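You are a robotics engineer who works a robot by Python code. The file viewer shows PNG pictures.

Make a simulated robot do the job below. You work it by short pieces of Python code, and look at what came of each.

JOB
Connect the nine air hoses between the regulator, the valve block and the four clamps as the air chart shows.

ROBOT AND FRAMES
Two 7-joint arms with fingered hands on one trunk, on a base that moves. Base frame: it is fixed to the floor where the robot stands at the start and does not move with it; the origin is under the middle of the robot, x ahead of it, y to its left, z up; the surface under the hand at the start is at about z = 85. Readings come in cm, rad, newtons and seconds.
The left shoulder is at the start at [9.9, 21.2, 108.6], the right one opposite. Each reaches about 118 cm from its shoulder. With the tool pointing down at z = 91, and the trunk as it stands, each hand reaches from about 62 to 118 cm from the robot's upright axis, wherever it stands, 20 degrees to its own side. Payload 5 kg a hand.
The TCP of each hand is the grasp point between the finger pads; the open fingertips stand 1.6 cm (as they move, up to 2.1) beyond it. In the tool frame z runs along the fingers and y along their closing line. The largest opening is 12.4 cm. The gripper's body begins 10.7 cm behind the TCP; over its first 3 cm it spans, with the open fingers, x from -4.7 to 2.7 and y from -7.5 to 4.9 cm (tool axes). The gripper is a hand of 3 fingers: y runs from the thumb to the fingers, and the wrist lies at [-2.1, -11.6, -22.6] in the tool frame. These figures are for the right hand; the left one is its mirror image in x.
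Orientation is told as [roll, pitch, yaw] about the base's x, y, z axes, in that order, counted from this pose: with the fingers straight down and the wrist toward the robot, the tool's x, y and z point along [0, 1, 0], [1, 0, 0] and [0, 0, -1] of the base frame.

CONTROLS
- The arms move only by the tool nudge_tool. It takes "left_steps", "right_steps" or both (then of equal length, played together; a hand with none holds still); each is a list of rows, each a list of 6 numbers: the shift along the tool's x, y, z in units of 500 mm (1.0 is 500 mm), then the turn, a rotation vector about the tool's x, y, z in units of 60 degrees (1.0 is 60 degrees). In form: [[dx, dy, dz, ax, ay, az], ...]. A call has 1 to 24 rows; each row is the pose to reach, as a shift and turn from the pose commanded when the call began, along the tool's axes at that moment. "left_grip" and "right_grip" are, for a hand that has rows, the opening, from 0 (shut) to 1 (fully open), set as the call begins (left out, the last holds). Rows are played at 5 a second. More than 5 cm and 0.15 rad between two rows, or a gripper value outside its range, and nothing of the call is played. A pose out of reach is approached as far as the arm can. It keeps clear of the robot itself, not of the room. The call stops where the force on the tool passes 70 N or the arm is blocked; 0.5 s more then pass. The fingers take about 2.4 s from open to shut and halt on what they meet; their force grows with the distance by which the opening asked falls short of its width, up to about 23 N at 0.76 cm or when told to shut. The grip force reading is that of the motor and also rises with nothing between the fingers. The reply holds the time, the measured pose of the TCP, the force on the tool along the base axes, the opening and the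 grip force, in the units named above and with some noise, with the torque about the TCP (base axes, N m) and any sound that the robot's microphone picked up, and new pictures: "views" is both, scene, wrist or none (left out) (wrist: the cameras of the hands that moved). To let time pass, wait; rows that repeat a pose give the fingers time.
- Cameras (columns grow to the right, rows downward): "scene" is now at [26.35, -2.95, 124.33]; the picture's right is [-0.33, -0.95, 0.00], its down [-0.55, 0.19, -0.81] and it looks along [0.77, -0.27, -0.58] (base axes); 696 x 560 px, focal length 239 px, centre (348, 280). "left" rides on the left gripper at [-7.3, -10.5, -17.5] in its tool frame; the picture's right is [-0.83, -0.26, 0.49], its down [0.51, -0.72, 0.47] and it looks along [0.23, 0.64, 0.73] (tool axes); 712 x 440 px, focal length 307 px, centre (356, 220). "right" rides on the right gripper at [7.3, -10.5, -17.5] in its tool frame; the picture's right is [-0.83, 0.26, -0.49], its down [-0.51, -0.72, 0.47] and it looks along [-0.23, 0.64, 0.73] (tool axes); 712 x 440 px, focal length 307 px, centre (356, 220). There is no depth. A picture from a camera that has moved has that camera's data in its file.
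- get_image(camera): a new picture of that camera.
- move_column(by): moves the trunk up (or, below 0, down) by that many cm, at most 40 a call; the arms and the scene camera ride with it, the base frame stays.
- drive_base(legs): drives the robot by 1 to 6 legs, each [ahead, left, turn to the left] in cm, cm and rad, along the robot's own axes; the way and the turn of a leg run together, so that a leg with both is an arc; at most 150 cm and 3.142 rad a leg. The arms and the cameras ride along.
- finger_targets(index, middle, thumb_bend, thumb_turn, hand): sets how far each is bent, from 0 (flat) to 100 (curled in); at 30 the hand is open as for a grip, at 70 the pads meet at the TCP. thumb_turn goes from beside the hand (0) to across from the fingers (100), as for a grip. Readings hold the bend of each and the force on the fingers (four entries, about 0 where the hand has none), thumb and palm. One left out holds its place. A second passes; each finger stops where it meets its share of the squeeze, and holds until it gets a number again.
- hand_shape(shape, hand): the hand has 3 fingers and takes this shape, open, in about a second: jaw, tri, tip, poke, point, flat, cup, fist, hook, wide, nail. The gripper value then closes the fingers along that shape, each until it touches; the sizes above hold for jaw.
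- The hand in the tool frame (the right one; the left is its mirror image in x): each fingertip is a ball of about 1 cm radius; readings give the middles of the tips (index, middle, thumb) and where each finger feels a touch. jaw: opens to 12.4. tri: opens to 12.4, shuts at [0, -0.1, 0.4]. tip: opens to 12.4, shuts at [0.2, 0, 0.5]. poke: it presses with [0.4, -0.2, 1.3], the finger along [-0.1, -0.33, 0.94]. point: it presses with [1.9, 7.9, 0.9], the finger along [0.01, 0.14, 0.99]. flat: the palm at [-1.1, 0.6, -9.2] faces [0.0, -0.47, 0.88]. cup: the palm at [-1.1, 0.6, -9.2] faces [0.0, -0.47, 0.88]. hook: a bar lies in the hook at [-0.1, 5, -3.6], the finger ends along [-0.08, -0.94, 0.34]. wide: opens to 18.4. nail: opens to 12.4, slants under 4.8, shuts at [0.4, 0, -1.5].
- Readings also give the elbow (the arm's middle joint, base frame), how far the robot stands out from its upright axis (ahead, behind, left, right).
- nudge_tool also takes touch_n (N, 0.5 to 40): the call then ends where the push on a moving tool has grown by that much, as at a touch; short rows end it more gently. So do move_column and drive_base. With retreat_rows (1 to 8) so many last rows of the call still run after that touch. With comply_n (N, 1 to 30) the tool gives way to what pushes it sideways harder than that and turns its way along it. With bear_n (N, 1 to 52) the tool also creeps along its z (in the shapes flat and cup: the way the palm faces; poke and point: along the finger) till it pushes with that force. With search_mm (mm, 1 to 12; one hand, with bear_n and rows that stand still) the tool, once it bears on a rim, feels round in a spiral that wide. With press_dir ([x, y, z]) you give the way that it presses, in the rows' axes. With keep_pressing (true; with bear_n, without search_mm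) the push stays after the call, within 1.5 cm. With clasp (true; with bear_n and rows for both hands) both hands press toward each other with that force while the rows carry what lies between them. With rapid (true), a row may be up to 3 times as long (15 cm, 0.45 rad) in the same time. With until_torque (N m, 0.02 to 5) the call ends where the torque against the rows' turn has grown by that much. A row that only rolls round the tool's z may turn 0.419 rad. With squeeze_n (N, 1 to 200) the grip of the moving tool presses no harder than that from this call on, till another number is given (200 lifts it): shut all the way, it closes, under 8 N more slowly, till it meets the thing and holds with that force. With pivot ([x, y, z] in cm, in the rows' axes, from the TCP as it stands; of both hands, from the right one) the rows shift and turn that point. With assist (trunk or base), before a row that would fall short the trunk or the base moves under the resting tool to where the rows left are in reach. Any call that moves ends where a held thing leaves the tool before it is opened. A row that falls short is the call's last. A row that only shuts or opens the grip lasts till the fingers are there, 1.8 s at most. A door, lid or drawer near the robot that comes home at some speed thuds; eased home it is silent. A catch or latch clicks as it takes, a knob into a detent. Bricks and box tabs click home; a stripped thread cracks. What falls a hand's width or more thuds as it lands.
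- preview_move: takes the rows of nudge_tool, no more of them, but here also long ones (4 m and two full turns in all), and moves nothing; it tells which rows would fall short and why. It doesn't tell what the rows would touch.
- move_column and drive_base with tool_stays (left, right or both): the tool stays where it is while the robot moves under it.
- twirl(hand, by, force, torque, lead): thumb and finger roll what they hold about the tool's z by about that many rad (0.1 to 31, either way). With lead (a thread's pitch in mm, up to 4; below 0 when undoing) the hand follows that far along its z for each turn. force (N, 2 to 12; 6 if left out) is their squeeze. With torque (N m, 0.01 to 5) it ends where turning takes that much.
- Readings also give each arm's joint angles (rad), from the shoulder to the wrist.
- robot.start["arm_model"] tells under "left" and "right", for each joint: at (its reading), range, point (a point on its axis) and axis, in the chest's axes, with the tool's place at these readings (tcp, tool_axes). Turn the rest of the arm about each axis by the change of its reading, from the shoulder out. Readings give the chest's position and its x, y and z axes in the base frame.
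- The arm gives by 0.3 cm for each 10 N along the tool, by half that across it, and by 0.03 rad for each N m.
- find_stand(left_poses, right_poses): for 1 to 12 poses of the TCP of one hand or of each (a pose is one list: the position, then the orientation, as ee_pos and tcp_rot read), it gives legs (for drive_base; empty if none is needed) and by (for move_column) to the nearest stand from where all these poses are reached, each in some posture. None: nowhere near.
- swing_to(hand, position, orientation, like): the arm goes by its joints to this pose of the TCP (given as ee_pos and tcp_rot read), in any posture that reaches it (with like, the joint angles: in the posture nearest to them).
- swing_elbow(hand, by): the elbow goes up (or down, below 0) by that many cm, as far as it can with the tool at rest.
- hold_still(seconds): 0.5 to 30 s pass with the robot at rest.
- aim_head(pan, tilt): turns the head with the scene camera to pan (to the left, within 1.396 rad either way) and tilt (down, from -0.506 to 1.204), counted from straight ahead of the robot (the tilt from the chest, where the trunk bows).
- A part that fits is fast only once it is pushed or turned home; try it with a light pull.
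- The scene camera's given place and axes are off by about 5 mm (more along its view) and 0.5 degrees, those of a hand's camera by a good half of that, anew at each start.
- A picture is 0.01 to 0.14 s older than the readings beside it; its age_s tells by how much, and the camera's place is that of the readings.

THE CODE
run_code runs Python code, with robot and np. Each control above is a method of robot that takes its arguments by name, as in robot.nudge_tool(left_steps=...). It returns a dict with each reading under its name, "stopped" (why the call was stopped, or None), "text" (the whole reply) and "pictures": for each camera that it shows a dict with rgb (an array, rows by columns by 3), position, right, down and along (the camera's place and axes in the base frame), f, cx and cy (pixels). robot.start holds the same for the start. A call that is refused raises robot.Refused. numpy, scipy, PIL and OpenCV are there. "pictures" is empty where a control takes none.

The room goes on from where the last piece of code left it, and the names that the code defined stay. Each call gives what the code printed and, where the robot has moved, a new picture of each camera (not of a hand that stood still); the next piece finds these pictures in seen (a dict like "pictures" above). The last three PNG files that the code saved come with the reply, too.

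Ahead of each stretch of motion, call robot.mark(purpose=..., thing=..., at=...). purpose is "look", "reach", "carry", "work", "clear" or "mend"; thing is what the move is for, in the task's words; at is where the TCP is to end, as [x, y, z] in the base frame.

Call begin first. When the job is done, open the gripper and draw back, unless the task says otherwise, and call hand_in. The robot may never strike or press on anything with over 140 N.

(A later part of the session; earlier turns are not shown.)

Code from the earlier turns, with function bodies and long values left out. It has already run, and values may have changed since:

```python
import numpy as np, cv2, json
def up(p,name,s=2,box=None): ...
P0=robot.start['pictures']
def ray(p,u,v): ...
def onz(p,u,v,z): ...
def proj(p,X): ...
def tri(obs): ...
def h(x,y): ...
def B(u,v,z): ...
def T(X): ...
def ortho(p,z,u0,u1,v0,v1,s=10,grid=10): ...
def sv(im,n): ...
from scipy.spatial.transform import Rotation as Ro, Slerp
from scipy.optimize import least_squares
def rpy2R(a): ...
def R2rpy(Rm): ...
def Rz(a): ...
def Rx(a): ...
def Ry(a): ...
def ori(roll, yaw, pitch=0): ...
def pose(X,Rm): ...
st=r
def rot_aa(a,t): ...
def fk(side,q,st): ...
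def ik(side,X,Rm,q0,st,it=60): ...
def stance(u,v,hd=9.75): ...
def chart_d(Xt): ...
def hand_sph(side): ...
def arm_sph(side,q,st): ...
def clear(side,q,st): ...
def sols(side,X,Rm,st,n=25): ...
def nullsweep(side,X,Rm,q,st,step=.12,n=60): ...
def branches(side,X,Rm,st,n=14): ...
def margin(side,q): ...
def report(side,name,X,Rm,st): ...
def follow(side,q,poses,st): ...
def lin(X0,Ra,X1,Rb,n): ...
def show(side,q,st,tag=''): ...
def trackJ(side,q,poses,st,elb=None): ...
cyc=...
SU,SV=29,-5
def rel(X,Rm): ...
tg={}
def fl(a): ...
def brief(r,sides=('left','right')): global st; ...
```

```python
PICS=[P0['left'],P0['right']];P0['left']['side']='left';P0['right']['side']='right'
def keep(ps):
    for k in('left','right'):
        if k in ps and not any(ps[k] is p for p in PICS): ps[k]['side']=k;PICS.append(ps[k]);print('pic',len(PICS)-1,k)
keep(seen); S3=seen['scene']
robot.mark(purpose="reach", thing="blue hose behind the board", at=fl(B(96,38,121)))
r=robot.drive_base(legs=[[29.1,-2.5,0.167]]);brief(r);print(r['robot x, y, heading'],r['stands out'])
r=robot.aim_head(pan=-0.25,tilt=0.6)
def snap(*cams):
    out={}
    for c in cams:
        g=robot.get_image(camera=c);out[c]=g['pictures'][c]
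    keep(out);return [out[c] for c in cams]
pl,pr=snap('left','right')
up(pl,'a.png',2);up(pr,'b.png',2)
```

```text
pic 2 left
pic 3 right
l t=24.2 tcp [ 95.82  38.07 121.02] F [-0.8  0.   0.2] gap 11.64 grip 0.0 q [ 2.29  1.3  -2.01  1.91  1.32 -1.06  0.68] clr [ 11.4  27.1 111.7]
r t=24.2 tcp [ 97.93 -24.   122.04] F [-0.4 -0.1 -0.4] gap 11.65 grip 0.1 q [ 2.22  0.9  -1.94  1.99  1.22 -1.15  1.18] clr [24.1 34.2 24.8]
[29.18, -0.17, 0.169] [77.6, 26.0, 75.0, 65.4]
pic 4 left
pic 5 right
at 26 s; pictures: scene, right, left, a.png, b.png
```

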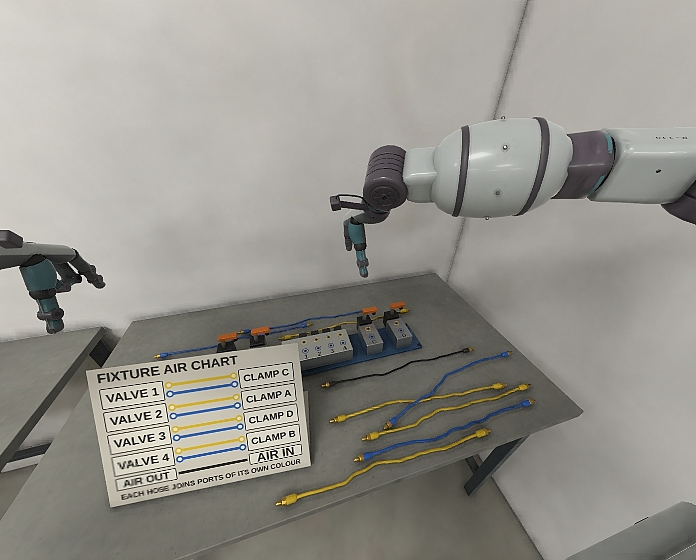

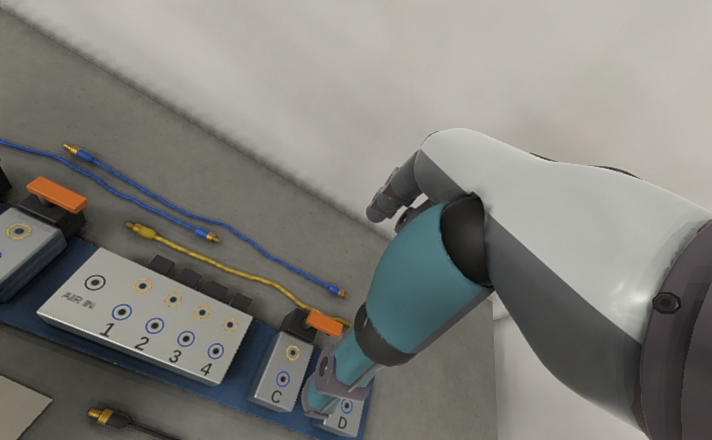

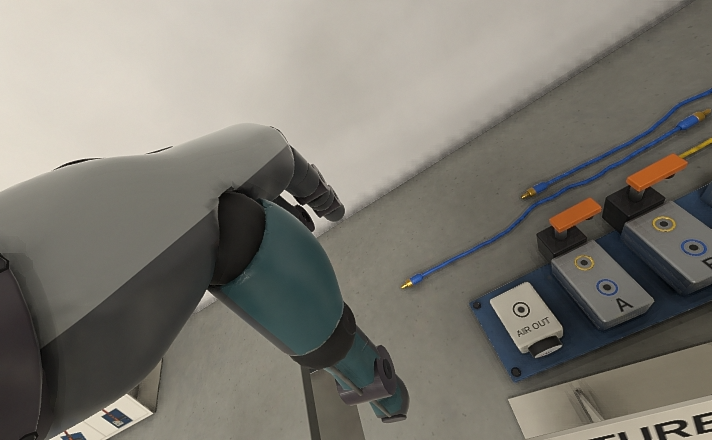

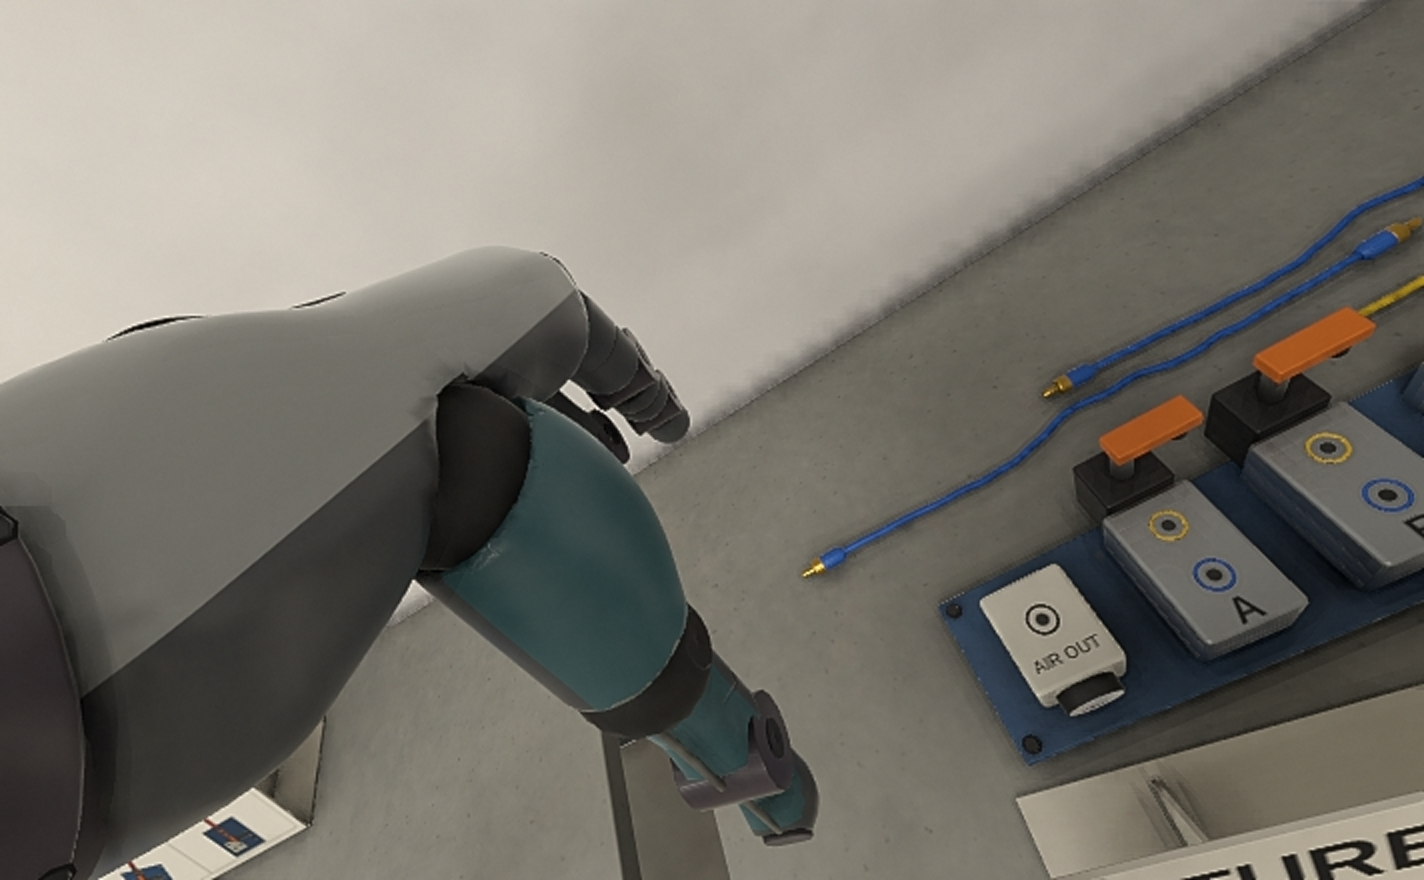

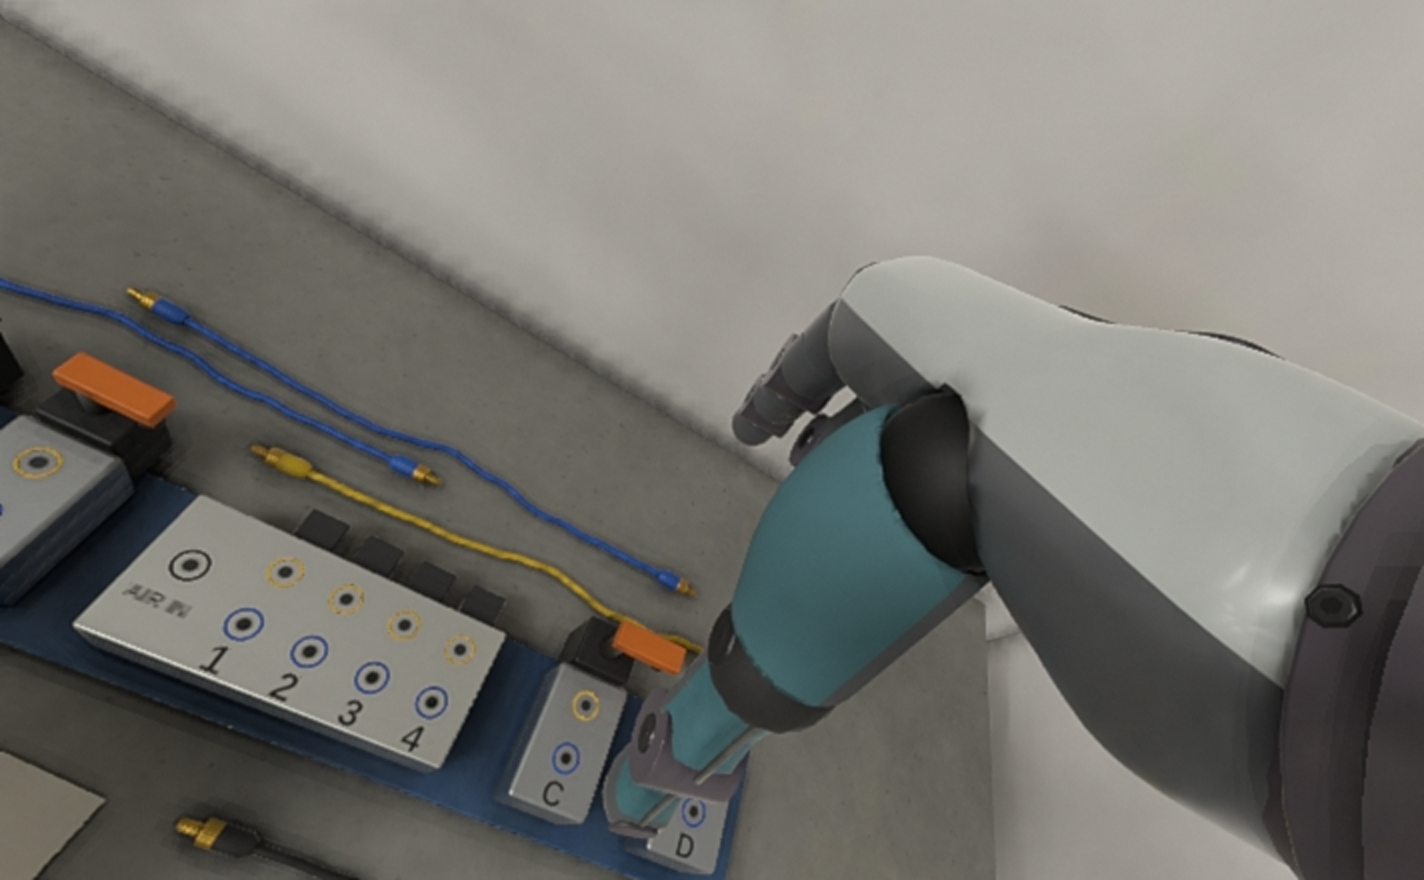

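```python
PORT={'y1':(100.2,-7.05),'y2':(100.2,-11.27),'y3':(100.2,-15.5),'y4':(100.2,-19.75),'b1':(96.43,-7.05),'b2':(96.43,-11.27),'b3':(96.43,-15.5),'b4':(96.43,-19.75),
'yC':(100.2,-30.1),'bC':(96.43,-30.1),'yD':(100.2,-41.05),'bD':(96.43,-41.05)}
PORT={k:B(*v,91) for k,v in PORT.items()}
for n,(a,b) in {'yA':(1168,524),'bA':(1214,574),'yB':(1328,447),'bB':(1388,495),'OUT':(1042,619)}.items():
    PORT[n]=onz(PICS[4],*h(a,b),91);print(n,T(PORT[n]))
PORT['IN']=onz(PICS[5],*h(190,565),91);print(T(PORT['IN']))
print('OUT tri',tri([(PICS[4],*h(1042,619)),(PICS[0],*h(498,772))]))
def dark_centre(p,uv,rad):
    g=cv2.cvtColor(p['rgb'],cv2.COLOR_RGB2GRAY).astype(np.float32);c=np.array(uv,float)
    n=int(np.ceil(rad*2.2))+2
    if not(n<c[0]<g.shape[1]-n and n<c[1]<g.shape[0]-n): return None
    k=4;pt=cv2.getRectSubPix(g,(2*n+1,2*n+1),(float(c[0]),float(c[1])));pt=cv2.resize(pt,None,fx=k,fy=k,interpolation=cv2.INTER_CUBIC)
    ax=(np.arange(pt.shape[0])+.5)/k-.5-n;xx,yy=np.meshgrid(ax,ax)
    sm=cv2.GaussianBlur(pt,(0,0),rad*k*.5);sm[np.hypot(xx,yy)>rad*1.3+1]=999
    i=np.unravel_index(sm.argmin(),sm.shape);lo=pt[i];hi=np.percentile(pt,75)
    if hi-lo<35: return None
    m=(pt<(lo+.5*(hi-lo))).astype(np.uint8);nl,lab=cv2.connectedComponents(m);m=lab==lab[i]
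    ar=m.sum()/k/k
    if ar>np.pi*rad*rad*1.7 or ar<np.pi*rad*rad*.25: return None
    return c+[xx[m].mean(),yy[m].mean()]
OBS=[]
def detect(i,skip=(),cam=None):
    p=PICS[i];pc=cam(p) if cam else p;out=[]
    for n,X in PORT.items():
        d=(X-pc['position'])@pc['along']
        if d<5 or n in skip: continue
        c=dark_centre(p,proj(pc,X),.42*p['f']/d)
        if c is not None: out.append((i,n,c))
    return out
for i in range(6):
    o=detect(i);OBS+=o;print(i,[(n,np.round(c-proj(PICS[i],PORT[n]),1).tolist()) for _,n,c in o])
```

```text
yA [99.54 17.79 91.  ]
bA [95.66 17.78 91.  ]
yB [99.59  7.7  91.  ]
bB [95.7   7.69 91.  ]
OUT [97.48 27.92 91.  ]
[97.87 -2.28 91.  ]
OUT tri (array([91.32, 44.01, 91.77]), [[-0.3, -1.3], [0.1, 1.0]])
0 [('y1', [-0.4, 0.3]), ('y2', [-0.3, 0.1]), ('y3', [-0.3, -0.0]), ('y4', [-0.3, -0.2]), ('b1', [0.0, 0.6]), ('b2', [0.2, 0.3]), ('b3', [0.1, 0.1]), ('b4', [0.1, 0.0]), ('yC', [-0.4, -0.5]), ('bC', [0.1, -0.4]), ('yD', [-0.2, -1.2]), ('bD', [0.4, -1.1]), ('OUT', [-3.5, -1.0]), ('IN', [-1.2, -1.5])]
1 [('y2', [-0.1, 0.6]), ('y3', [-0.1, 0.3]), ('y4', [-0.3, -0.1]), ('b2', [0.2, 0.9]), ('b3', [0.2, 0.5]), ('b4', [-0.0, 0.2]), ('yC', [-0.4, -0.8]), ('bC', [-0.2, -0.6]), ('yD', [-0.1, -1.2]), ('bD', [0.1, -1.1])]
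2 [('y1', [1.4, -0.9]), ('y2', [1.3, -1.0]), ('y3', [1.2, -1.1]), ('y4', [0.9, -1.0]), ('yC', [0.4, -1.1]), ('bC', [1.4, -1.3])]
3 [('y1', [-1.9, 1.2]), ('y2', [-1.7, 1.0]), ('y3', [-1.7, 0.6]), ('y4', [-1.8, 0.2]), ('b1', [-1.7, 1.6]), ('b2', [-1.5, 1.3]), ('b3', [-1.4, 0.9]), ('b4', [-1.6, 0.5]), ('yC', [-1.7, -0.6]), ('bC', [-1.5, -0.2]), ('yD', [-1.4, -1.0]), ('bD', [-1.2, -0.9]), ('IN', [-0.4, 0.4])]
4 [('yA', [-0.0, 0.4]), ('bA', [-0.1, 0.1]), ('yB', [-0.3, 0.3]), ('bB', [-0.4, -0.1]), ('OUT', [-0.0, 0.0])]
5 [('y1', [-2.7, 1.8]), ('y2', [-2.3, 1.4]), ('y3', [-2.1, 1.0]), ('y4', [-2.1, 0.3]), ('b1', [-2.6, 2.6]), ('b2', [-2.3, 2.0]), ('b3', [-2.0, 1.5]), ('b4', [-1.9, 0.9]), ('yC', [-1.7, -0.8]), ('bC', [-1.5, -0.4]), ('bD', [-0.9, -1.5]), ('yB', [-3.8, -2.2]), ('IN', [-0.0, -0.1])]
at 26 s; pictures: none, as the robot has not moved
```

```python
CAL={'left':np.zeros(6),'right':np.zeros(6)}
def cam(p,c=None):
    if 'side' not in p: return p
    c=CAL[p['side']] if c is None else c
    M=np.stack([p['right'],p['down'],p['along']],1);u_,_,v_=np.linalg.svd(M);M=u_@v_
    M2=M@Ro.from_rotvec(c[3:6]).as_matrix()
    q=dict(p);q.pop('side');q.update(position=p['position']+M@c[:3],right=M2[:,0],down=M2[:,1],along=M2[:,2]);return q
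names=list(PORT)
FIX=[]  # (port, known position) from seated plugs
def bundle(verbose=True):
    idx=sorted({o[0] for o in OBS});n=len(names)
    byp={i:([names.index(o[1]) for o in OBS if o[0]==i],np.array([o[2] for o in OBS if o[0]==i])) for i in idx}
    def res(x):
        cl={'left':x[:6],'right':x[6:12]};P=x[12:12+3*n].reshape(n,3);z0=x[12+3*n];e=x[13+3*n:].reshape(-1,6);rr=[]
        for k,i in enumerate(idx):
            p=PICS[i];rr.append(((proj(cam(p,cl[p['side']]+e[k]),P[byp[i][0]])-byp[i][1])/.2).ravel())
        sg=np.r_[[.25]*3,[.005]*3]
        rr+=[x[:6]/sg,x[6:12]/sg,(P[:,2]-z0)/np.array([1 if m=='OUT' else .01 for m in names]),(e/np.r_[[.02]*3,[.0007]*3]).ravel()]
        for m,X,s in FIX: rr.append((P[names.index(m)]-X)/s)
        return np.concatenate(rr)
    x0=np.r_[CAL['left'],CAL['right'],np.array([PORT[m] for m in names]).ravel(),91,np.zeros(6*len(idx))]
    s=least_squares(res,x0,loss='soft_l1',f_scale=2);x=s.x
    CAL['left']=x[:6];CAL['right']=x[6:12]
    for k,m in enumerate(names): PORT[m]=x[12+3*k:15+3*k]
    sd=np.sqrt(np.diag(np.linalg.inv(s.jac.T@s.jac)))
    if verbose:
        print('cost',s.cost,len(OBS))
        for k,sl in(('left',slice(0,6)),('right',slice(6,12))): print(k,CAL[k][:3],np.degrees(CAL[k][3:]),'sd',sd[sl][:3],np.degrees(sd[sl][3:]))
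        for k,m in enumerate(names): print(m,T(PORT[m]),sd[12+3*k:15+3*k])
        print('per-pic',np.abs(x[13+3*n:].reshape(-1,6)).max(0)*np.r_[1,1,1,57,57,57])
bundle()
```

```text
cost 19.825171756540524 61
left [ 0.18 -0.01  0.29] [-0.   -0.1  -0.35] sd [0.19 0.19 0.21] [0.13 0.14 0.07]
right [ 0.27 -0.04 -0.2 ] [0.15 0.08 0.07] sd [0.21 0.19 0.2 ] [0.09 0.1  0.07]
y1 [99.99 -7.1  91.4 ] [0.2  0.2  0.21]
y2 [100.05 -11.29  91.4 ] [0.2  0.2  0.21]
y3 [100.11 -15.49  91.4 ] [0.2  0.2  0.21]
y4 [100.17 -19.68  91.4 ] [0.21 0.2  0.21]
b1 [96.18 -7.17 91.4 ] [0.2  0.2  0.21]
b2 [ 96.24 -11.36  91.4 ] [0.2  0.2  0.21]
b3 [ 96.31 -15.55  91.4 ] [0.2  0.2  0.21]
b4 [ 96.37 -19.74  91.4 ] [0.2  0.2  0.21]
yC [100.33 -29.95  91.4 ] [0.21 0.21 0.21]
bC [ 96.51 -30.01  91.4 ] [0.21 0.21 0.21]
yD [100.48 -40.92  91.4 ] [0.22 0.22 0.21]
bD [ 96.68 -40.97  91.4 ] [0.22 0.22 0.21]
yA [99.64 17.91 91.4 ] [0.19 0.19 0.21]
bA [95.84 17.86 91.4 ] [0.19 0.19 0.21]
yB [99.76  7.96 91.4 ] [0.19 0.2  0.21]
bB [95.97  7.89 91.4 ] [0.19 0.2  0.21]
OUT [97.58 27.86 91.42] [0.2  0.19 0.24]
IN [98.01 -2.45 91.4 ] [0.2  0.2  0.21]
per-pic [0.01 0.01 0.01 0.01 0.15 0.06]
at 26 s; pictures: none, as the robot has not moved
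```

```python
c0,c1,c2,c3,c4,c5=[cam(PICS[i]) for i in range(6)]
for n,ob in {'B4Ltip':[(c4,*h(1044,396)),(c5,*h(128,290))],'B3Rtip':[(c0,*h(790,423)),(c5,*h(440,482)),(c4,*h(1420,222))],'Y4Ltip':[(c0,*h(707,527)),(c5,*h(252,450))],'Ktip':[(c0,*h(950,647)),(c5,*h(177,826)),(c1,*h(37,171))],
 'leverB':[(c4,*h(1253,357)),(c5,*h(55,372))],'leverB2':[(c4,*h(1351,309)),(c5,*h(174,402))]}.items():
    X,e=tri(ob);print(n,T(X),e)
def zoom(p,uv,z,w=5,hh=3,s=40,grid=1): return ortho(p,z,uv[0]-hh,uv[0]+hh,uv[1]-w,uv[1]+w,s,grid)
zz=85.9
sv(np.vstack([np.hstack([zoom(c4,(112,42),zz),zoom(c4,(116,14),zz),zoom(c5,(116,14),zz)]),np.hstack([zoom(c5,(114,-8),zz),zoom(c0,(114,-8),zz),zoom(c5,(116,-34),zz)]),np.hstack([zoom(c5,(109,-1),zz),zoom(c0,(109,-1),zz),zoom(c1,(111,-49),zz)]),np.hstack([zoom(c0,(75,-14),zz),zoom(c0,(69,-21),zz),zoom(c5,(86,-13),zz)])]),'a.png')
```

```text
B4Ltip [115.52  16.9   86.18] [[-0.2, -0.3], [-0.2, 0.3]]
B3Rtip [113.37 -11.37  85.8 ] [[-1.0, -1.0], [-0.3, 1.5], [-0.7, 0.7]]
Y4Ltip [108.21   1.51  86.76] [[0.2, -0.1], [-0.2, -0.2]]
Ktip [ 86.09 -10.47  85.81] [[1.0, 0.5], [1.3, -1.4], [-1.1, -0.5]]
leverB [104.12   9.06  96.41] [[5.0, 4.9], [4.5, -5.7]]
leverB2 [104.9    3.38  96.34] [[-0.1, -0.1], [-0.1, 0.1]]
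at 26 s; pictures: a.png
```

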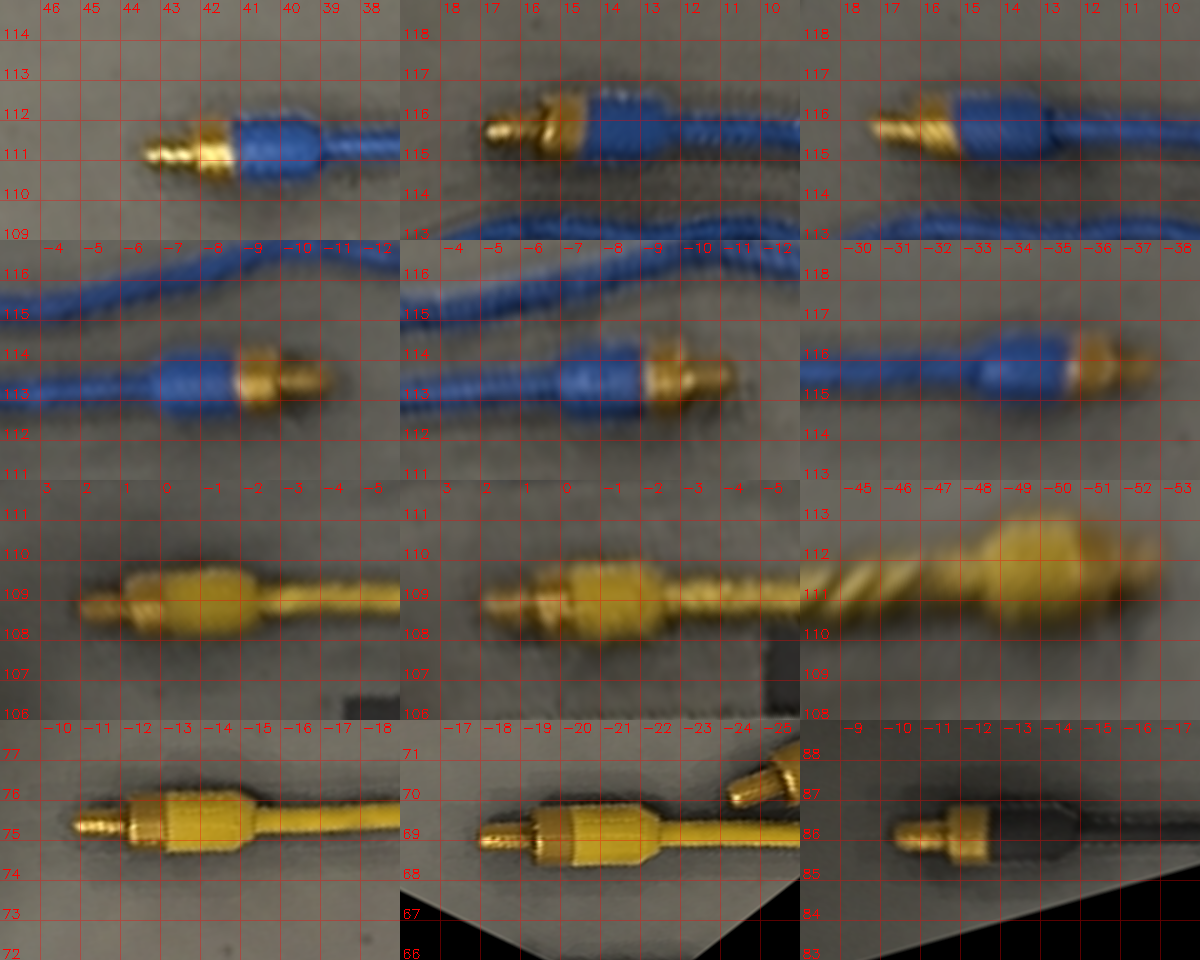

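```python
from scipy.ndimage import uniform_filter1d
def cur(side,s=None):
    s=s or st; return np.array(s[side+'_ee_pos'],float),rpy2R(s[side+'_tcp_rot'])
def ang(Ra,Rb): return np.linalg.norm(Ro.from_matrix(Ra.T@Rb).as_rotvec())
def plan(wps,step=4.3,astep=.135,smooth=2.0,start=None,nmin=2,ease=True):
    # wps: {side:[(X,R),...]} with equal counts; returns {side:[(X,R) per row]}
    W={s:[(start or {}).get(s) or cur(s)]+list(w) for s,w in wps.items()}
    K=len(next(iter(W.values())))
    seg=[max(max(np.linalg.norm(w[i+1][0]-w[i][0])/step,ang(w[i][1],w[i+1][1])/astep) for w in W.values())+1e-3 for i in range(K-1)]
    tk=np.r_[0,np.cumsum(seg)];tot=tk[-1];dt=.05;pad=smooth/2+(.6 if ease else 0)
    tt=np.arange(-pad-1,tot+pad+1,dt);tc=np.clip(tt,0,tot);out={}
    w_=max(1,int(smooth/dt))|1
    lo,hi=-smooth/2,tot+smooth/2;n=max(nmin,int(np.ceil(hi-lo)));ts=lo+(hi-lo)*np.arange(1,n+1)/n
    for s,w in W.items():
        P=np.stack([np.interp(tc,tk,[x[0][k] for x in w]) for k in range(3)],1)
        Q=Slerp(tk,Ro.from_matrix([x[1] for x in w]))(tc).as_quat()
        for i in range(1,len(Q)):
            if Q[i]@Q[i-1]<0: Q[i]*=-1
        P=uniform_filter1d(P,w_,axis=0,mode='nearest');Q=uniform_filter1d(Q,w_,axis=0,mode='nearest')
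        rows=[(np.array([np.interp(t,tt,P[:,k]) for k in range(3)]),Ro.from_quat([np.interp(t,tt,Q[:,k]) for k in range(4)]).as_matrix()) for t in ts]
        rows[-1]=w[-1];out[s]=rows
    return out
def sim(pl,q0=None,verbose=True):
    res={}
    for s,rows in pl.items():
        q=np.array(st[s+'_joint angles']) if not q0 or s not in q0 else q0[s];cl=[];mg=[];bad=0;qs=[];dq=0;low=1e9
        prev=fk(s,q,st)[:2]
        for X,Rm in rows:
            qp=q
            for Xi,Ri in lin(prev[0],prev[1],X,Rm,2): q,ok=ik(s,Xi,Ri,q,st)
            prev=(X,Rm);bad+=not ok;cl.append(clear(s,q,st));mg.append(margin(s,q));qs.append(q);dq=max(dq,np.abs(q-qp).max())
            C,Rr=arm_sph(s,q,st);Ct=T(C[17:]);m=Ct[:,0]+Rr[17:]>60
            if m.any(): low=min(low,(Ct[m,2]-Rr[17:][m]).min())
        res[s]=qs
        if verbose: print('sim',s,len(rows),'rows bad',bad,'minclr',np.round(np.min(cl,0),1),'low %.1f mg %.2f dq %.2f'%(low,min(mg),dq),'q',q,'elb',T(fk(s,q,st)[2][3]).round())
    if len(res)==2 or True:
        d=1e9
        for i in range(len(next(iter(res.values())))):
            a=[arm_sph(s,res[s][i] if s in res else np.array(st[s+'_joint angles']),st) for s in('left','right')]
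            d=min(d,(np.linalg.norm(a[0][0][:,None]-a[1][0][None],axis=2)-a[0][1][:,None]-a[1][1][None]).min())
        if verbose: print('  arm-arm %.1f'%d)
    return {s:v[-1] for s,v in res.items()}
def torows(rows,base):
    X0,Ra=base
    return [fl(np.r_[Ra.T@(X-X0)/50,Ro.from_matrix(Ra.T@Rm).as_rotvec()/(np.pi/3)]) for X,Rm in rows]
def run(pl,grip=None,views=None,quiet=False,**kw):
    n=len(next(iter(pl.values())));k=int(np.ceil(n/24));cuts=np.linspace(0,n,k+1).round().astype(int)
    for a,b in zip(cuts[:-1],cuts[1:]):
        args=dict(kw)
        for s,rows in pl.items():
            args[s+'_steps']=torows(rows[a:b],cur(s))
            if grip and s in grip and a==0: args[s+'_grip']=float(grip[s])
        if views and b==n: args['views']=views
        r=robot.nudge_tool(**args)
        brief(r,list(pl) if (b==n or r.get('stopped')) and not quiet else [])
        if r.get('stopped'): break
    keep(r['pictures']);return r
def tips(side):
    X,Rm=cur(side);t=np.array(st[side+'_fingertips']);print(side,'tips',t[0],t[2],'world',T(X+Rm@t[0]),T(X+Rm@t[2]),'ff',st[side+'_finger forces'])
pl=plan({'left':[(B(109,40.4,106),ori(0,0)),(B(111.25,40.4,91),ori(0,0))],'right':[(B(111,-11,106),ori(0,0)),(B(113.4,-8.8,91),ori(0,0))]})
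q_=sim(pl)
p2=plan({'left':[(B(111.25,40.4,86.6),ori(0,0))],'right':[(B(113.4,-8.8,86.6),ori(0,0))]},start={s:pl[s][-1] for s in pl});q_=sim(p2,q_)
```

```text
sim left 12 rows bad 0 minclr [ 11.2   5.8 109.9] low 105.9 mg 0.46 dq 0.07 q [ 1.78  0.93 -2.11  1.32  1.27 -0.49  0.69] elb [ 62.  53. 135.]
sim right 12 rows bad 0 minclr [16.2 14.3 25.4] low 105.9 mg 0.54 dq 0.08 q [ 1.74  0.39 -2.02  1.36  0.92 -0.84  1.38] elb [ 76. -41. 133.]
  arm-arm 29.5
sim left 4 rows bad 0 minclr [ 11.1   3.6 109.7] low 101.5 mg 0.45 dq 0.02 q [ 1.72  0.89 -2.11  1.26  1.24 -0.43  0.72] elb [ 63.  51. 132.]
sim right 4 rows bad 0 minclr [16.2 13.1 45.3] low 101.5 mg 0.53 dq 0.02 q [ 1.68  0.36 -2.03  1.3   0.88 -0.8   1.4 ] elb [ 76. -40. 130.]
  arm-arm 29.5
at 26 s; pictures: none, as the robot has not moved
```

```python
robot.mark(purpose="reach", thing="blue hose behind the board", at=fl(B(111.25,40.4,91)))
r=run(pl,grip={'left':.25,'right':.23})
tips('left');tips('right')
pl_,pr_=snap('left','right')
up(pl_,'a.png',3,(200,120,560,400));up(pr_,'b.png',3,(160,120,520,400))
```

```text
EXTRA ["left joints allow a turn about the tool's z of: [0.0, -2.443]", "right joints allow a turn about the tool's z of: [1.745, -0.524]"]
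l t=29.6 tcp [111.24  40.43  90.99] F [-0.7  0.   0. ] gap 3.02 grip 0.0 q [ 1.77  0.93 -2.09  1.31  1.27 -0.5   0.68] clr [ 11.3   5.9 110. ]
r t=29.6 tcp [113.31  -8.81  91.02] F [-0.9 -0.9  0.1] gap 2.71 grip 0.0 q [ 1.73  0.39 -2.02  1.35  0.92 -0.85  1.37] clr [16.3 14.3 45.2]
left tips [-0.1   2.45  0.46] [-0.05 -2.6   0.32] world [113.69  40.33  90.53] [108.64  40.39  90.67] ff [0.0, 0.0, 0.0, 0.1, 0.1, 0.0]
right tips [0.19 2.37 0.51] [-0.06 -2.5   0.4 ] world [115.67  -8.61  90.51] [110.81  -8.87  90.62] ff [0.0, 0.0, 0.1, 0.0, 0.0, 0.0]
pic 6 left
pic 7 right
at 30 s; pictures: scene, right, left, a.png, b.png
```

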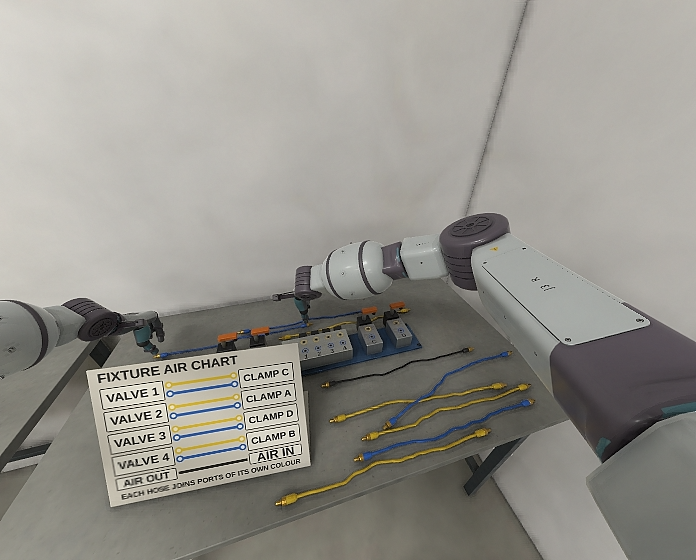

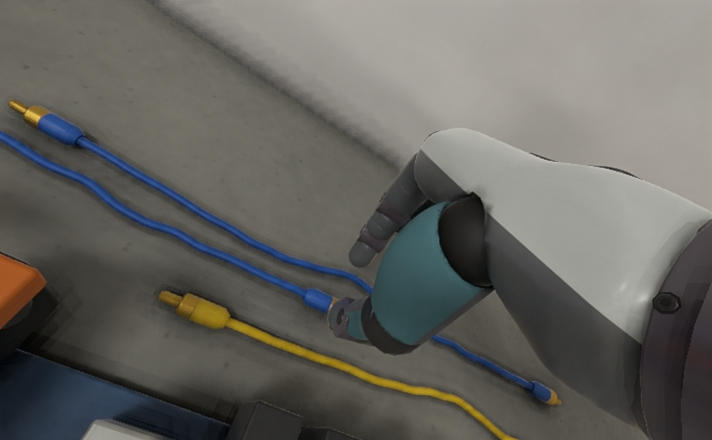

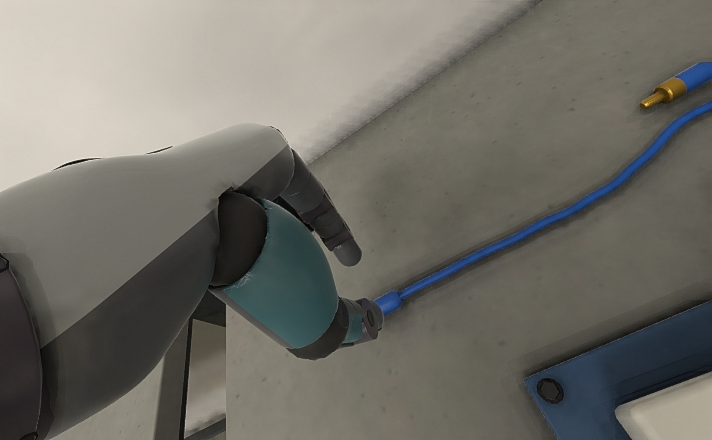

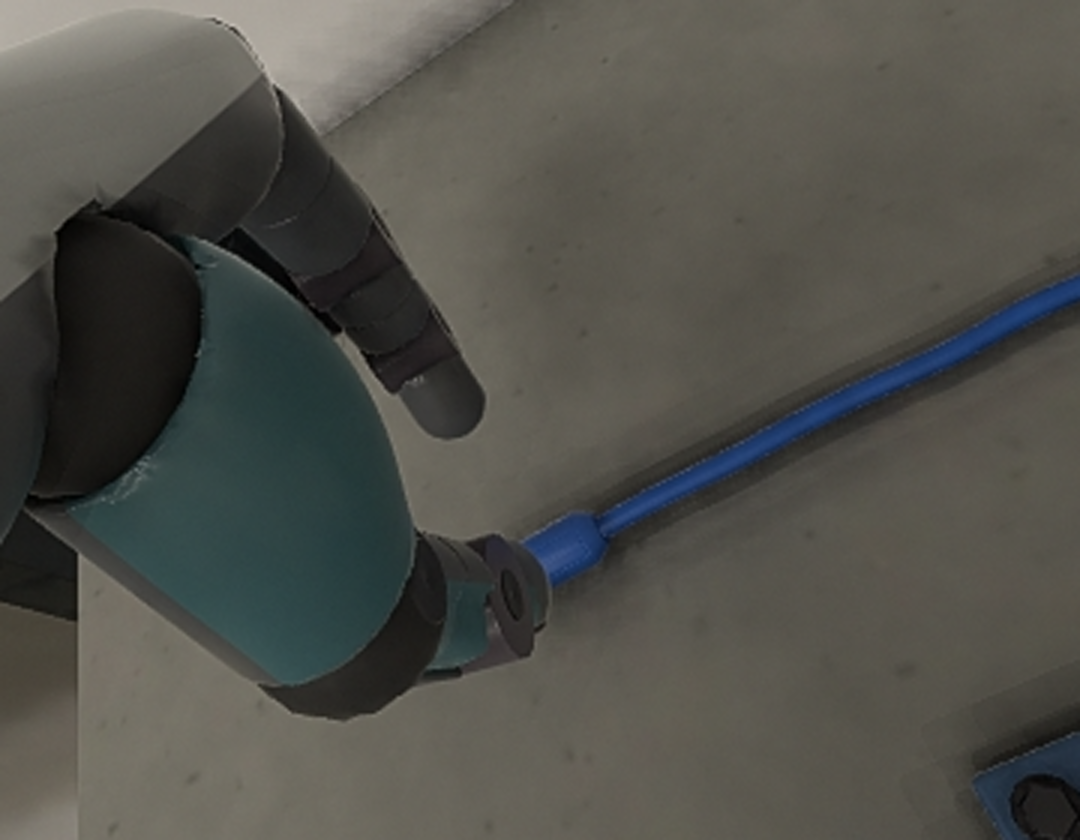

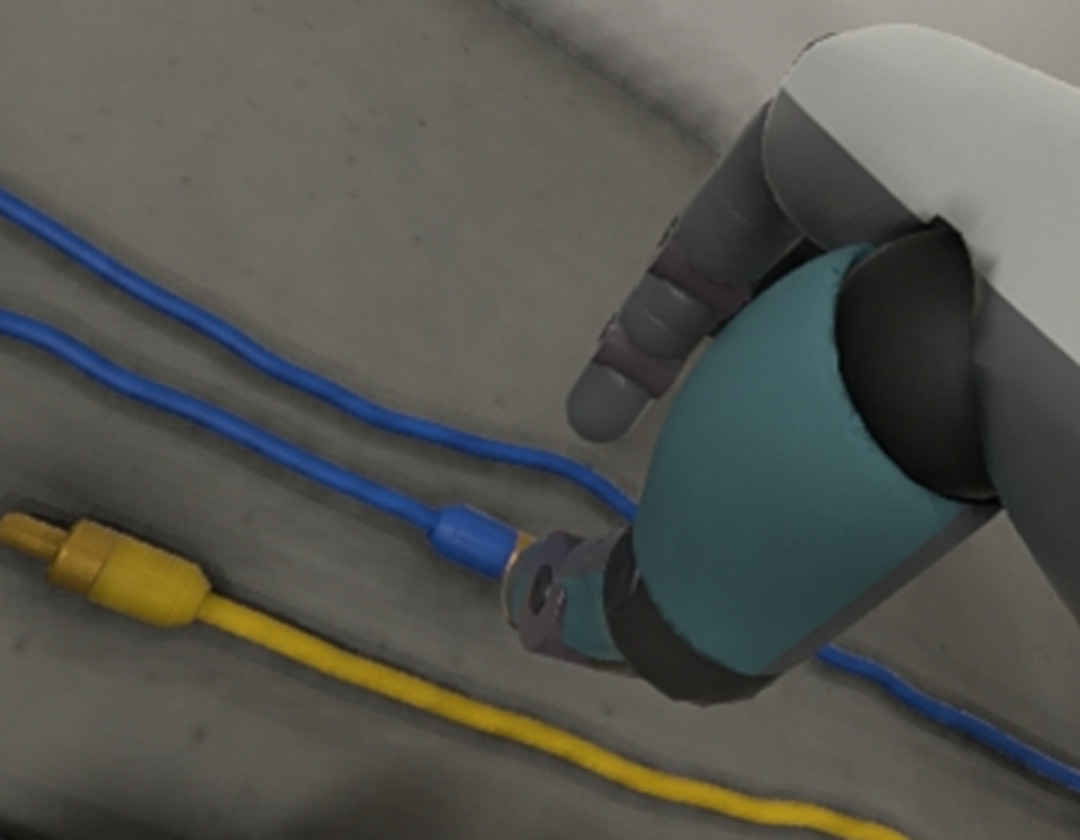

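```python
c6,c7=cam(PICS[6]),cam(PICS[7])
print('B4Ltip',[ (T(X),e) for X,e in [tri([(c6,641,105.5),(c7,10,103),(c4,*h(1044,396)),(c5,*h(128,290))])]])
zz=85.85
sv(np.vstack([np.hstack([zoom(c6,(112,40),zz),zoom(c6,(116,14),zz),zoom(c7,(116,14),zz)]),np.hstack([zoom(c7,(114,-8),zz),zoom(c7,(109,-1),zz),zoom(c7,(116,-34),zz)])]),'a.png')
```

```text
B4Ltip [(array([115.77,  16.93,  85.88]), [[1.8, -0.4], [-3.3, 0.0], [-1.1, -0.2], [1.3, 0.5]])]
at 30 s; pictures: a.png
```

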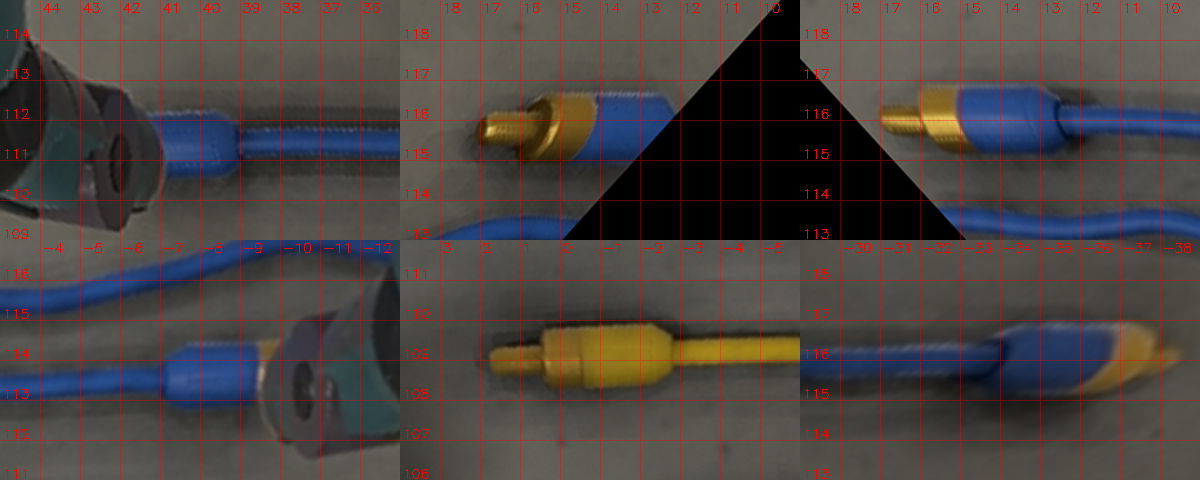

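```python
def desc(side,X,Rm,zs):
    return [(np.r_[X[:2],z],Rm) for z in zs]
zs=[89.5,88,87.2,86.95,86.75,86.6,86.45,86.3]
robot.mark(purpose="reach", thing="blue hose behind the board", at=fl(B(111.45,40.5,86.5)))
r=run({'left':desc('left',B(111.45,40.5,0),ori(0,0),zs),'right':desc('right',B(113.6,-8.8,0),ori(0,0),zs)},touch_n=3)
tips('left');tips('right')
```

```text
STOPPED: stopped in row 5 (right hand): the force on the tool changed by as much as was asked; the commanded pose now lies on the row's line, as far along as the tool got
EXTRA ["left joints allow a turn about the tool's z of: [0.0, -2.269]", "right joints allow a turn about the tool's z of: [1.745, -0.524]", "stopped in row 5 (right hand): the force on the tool changed by as much as was asked; the commanded pose now lies on the row's line, as far along as the tool got"]
l t=32.1 tcp [111.53  40.52  87.05] F [ 0.2 -0.3 -0.1] gap 3.17 grip 0.1 q [ 1.71  0.9  -2.1   1.26  1.25 -0.44  0.7 ] clr [ 11.6   3.9 109.8]
r t=32.1 tcp [113.65  -8.68  87.11] F [-0.2 -0.6  0.1] gap 2.71 grip 0.1 q [ 1.68  0.36 -2.02  1.3   0.88 -0.8   1.39] clr [16.6 13.2 46.3]
left tips [-0.1   2.45  0.46] [-0.05 -2.6   0.32] world [113.98  40.42  86.59] [108.93  40.47  86.73] ff [0.1, 0.1, 0.1, 0.0, 0.1, 0.0]
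right tips [0.19 2.37 0.51] [-0.06 -2.5   0.4 ] world [116.02  -8.49  86.6 ] [111.15  -8.74  86.71] ff [0.0, 0.0, 0.0, 0.1, 0.1, 0.0]
at 32 s; pictures: scene, right, left
```

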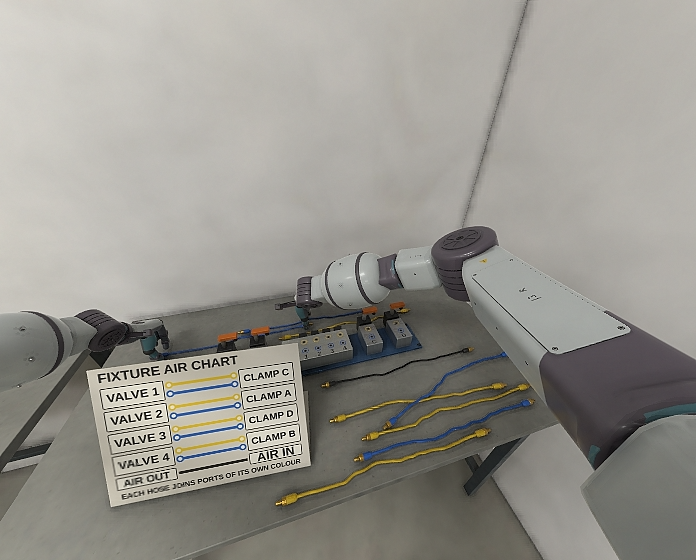

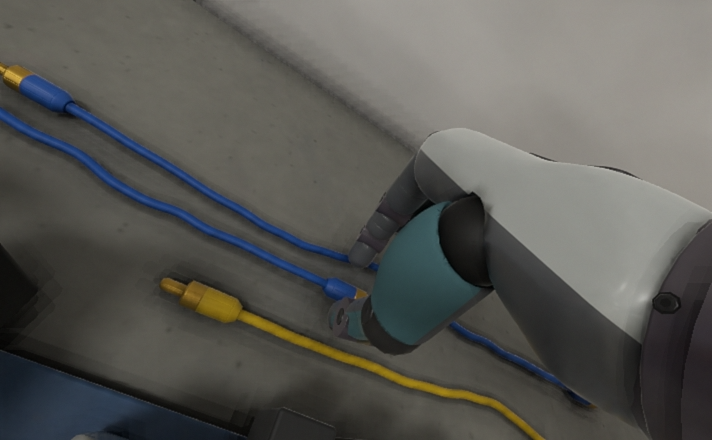

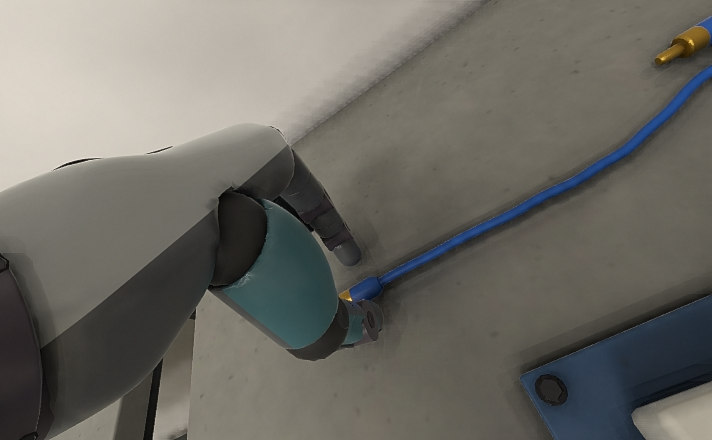

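```python
zs=[87.0,86.8,86.65,86.5,86.35,86.2,86.05]
r=run({'left':desc('left',B(111.5,40.5,0),ori(0,0),zs),'right':desc('right',B(113.15,-8.9,0),ori(0,0),zs)},touch_n=3)
tips('left');tips('right')
```

```text
STOPPED: stopped in row 3 (right hand): the force on the tool changed by as much as was asked; the commanded pose now lies on the row's line, as far along as the tool got
EXTRA ["left joints allow a turn about the tool's z of: [0.0, -2.269]", "right joints allow a turn about the tool's z of: [1.745, -0.524]", "stopped in row 3 (right hand): the force on the tool changed by as much as was asked; the commanded pose now lies on the row's line, as far along as the tool got"]
l t=33.2 tcp [111.48  40.4   87.11] F [-0.1  0.6 -0.3] gap 3.17 grip 0.1 q [ 1.71  0.9  -2.1   1.26  1.25 -0.44  0.71] clr [ 11.5   3.8 109.7]
r t=33.2 tcp [113.2   -8.96  87.14] F [-0.6  0.1 -0.5] gap 2.98 grip 0.1 q [ 1.68  0.37 -2.02  1.32  0.87 -0.81  1.4 ] clr [16.1 13.2 45.7]
left tips [-0.1   2.45  0.46] [-0.05 -2.6   0.32] world [113.93  40.3   86.65] [108.88  40.35  86.79] ff [0.0, 0.0, 0.1, 0.1, 0.1, 0.0]
right tips [0.18 2.32 0.49] [ 0.   -2.56  0.42] world [115.52  -8.77  86.66] [110.64  -8.97  86.71] ff [0.1, 0.0, 0.0, 0.0, 0.0, 0.0]
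at 33 s; pictures: scene, right
```

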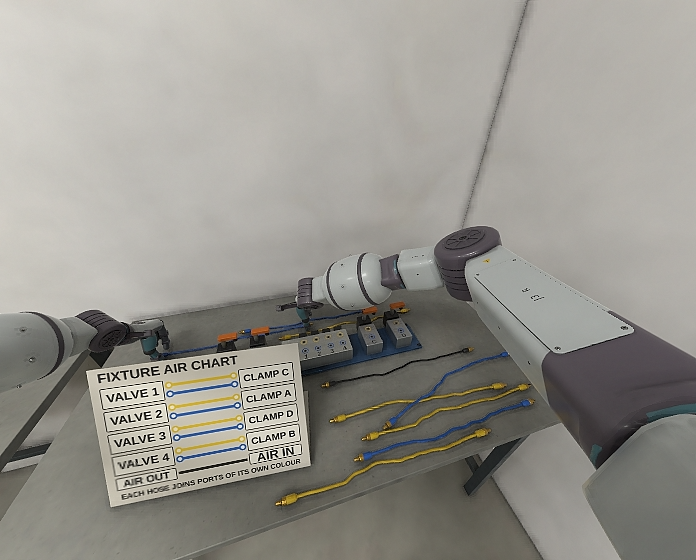

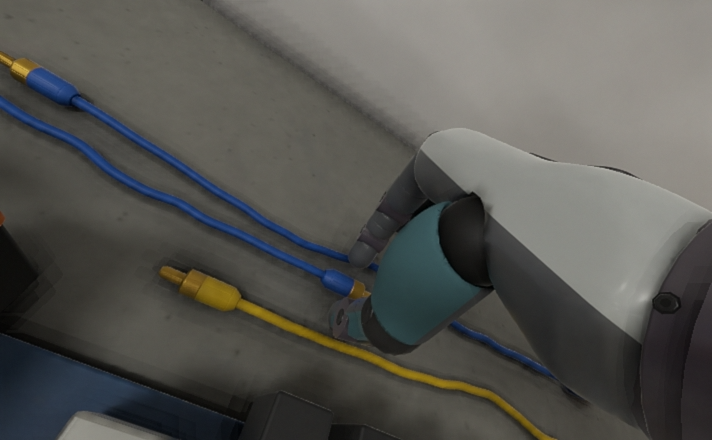

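```python
keep(seen)
def hp(im):
    g=cv2.cvtColor(im,cv2.COLOR_RGB2GRAY).astype(np.float32);return cv2.GaussianBlur(g,(0,0),1.5)-cv2.GaussianBlur(g,(0,0),6)
def zscan(pa,pb,box,zs):
    out=[]
    for z in zs:
        a=hp(ortho(pa,z,*box,s=12,grid=0));b=hp(ortho(pb,z,*box,s=12,grid=0))
        m=8;cc=cv2.matchTemplate(a,b[m:-m,m:-m],cv2.TM_CCOEFF_NORMED);i=np.unravel_index(cc.argmax(),cc.shape)
        out.append((round(z,2),round(float(cc.max()),2),round(-(i[0]-m)/12,2),round(-(i[1]-m)/12,2)))
    print(out)
zscan(c6,c4,(115,130,22,34),np.arange(84.6,86.1,.25))
zscan(c6,c7,(118,130,14,20),np.arange(84.6,86.1,.25))
zscan(c7,c5,(118,130,-5,14),np.arange(84.6,86.1,.25))
zscan(c7,c0,(118,130,-15,5),np.arange(84.6,86.1,.25))
c8=cam(PICS[-1])
sv(np.hstack([zoom(c7,(114,-8),85.85,7,7),zoom(c8,(114,-8),85.85,7,7)]),'a.png')
```

```text
pic 8 left
pic 9 right
[(np.float64(84.6), 0.78, np.float64(0.17), np.float64(0.0)), (np.float64(84.85), 0.8, np.float64(0.08), np.float64(0.08)), (np.float64(85.1), 0.81, np.float64(0.0), np.float64(0.08)), (np.float64(85.35), 0.81, np.float64(-0.08), np.float64(0.17)), (np.float64(85.6), 0.79, np.float64(-0.17), np.float64(0.17)), (np.float64(85.85), 0.76, np.float64(-0.25), np.float64(0.25))]
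[(np.float64(84.6), 0.89, np.float64(-0.25), np.float64(-0.67)), (np.float64(84.85), 0.9, np.float64(-0.25), np.float64(-0.33)), (np.float64(85.1), 0.9, np.float64(-0.25), np.float64(0.08)), (np.float64(85.35), 0.9, np.float64(-0.25), np.float64(0.42)), (np.float64(85.6), 0.78, np.float64(-0.33), np.float64(0.67)), (np.float64(85.85), 0.15, np.float64(-0.5), np.float64(0.67))]
[(np.float64(84.6), 0.78, np.float64(0.33), np.float64(-0.33)), (np.float64(84.85), 0.8, np.float64(0.25), np.float64(-0.25)), (np.float64(85.1), 0.81, np.float64(0.17), np.float64(-0.25)), (np.float64(85.35), 0.81, np.float64(0.17), np.float64(-0.17)), (np.float64(85.6), 0.81, np.float64(0.08), np.float64(-0.17)), (np.float64(85.85), 0.77, np.float64(0.0), np.float64(-0.17))]
[(np.float64(84.6), 0.02, np.float64(-0.08), np.float64(0.0)), (np.float64(84.85), 0.02, np.float64(-0.08), np.float64(0.08)), (np.float64(85.1), 0.02, np.float64(-0.08), np.float64(0.17)), (np.float64(85.35), 0.02, np.float64(0.08), np.float64(0.25)), (np.float64(85.6), 0.02, np.float64(0.17), np.float64(0.25)), (np.float64(85.85), 0.02, np.float64(0.17), np.float64(0.33))]
at 33 s; pictures: a.png
```

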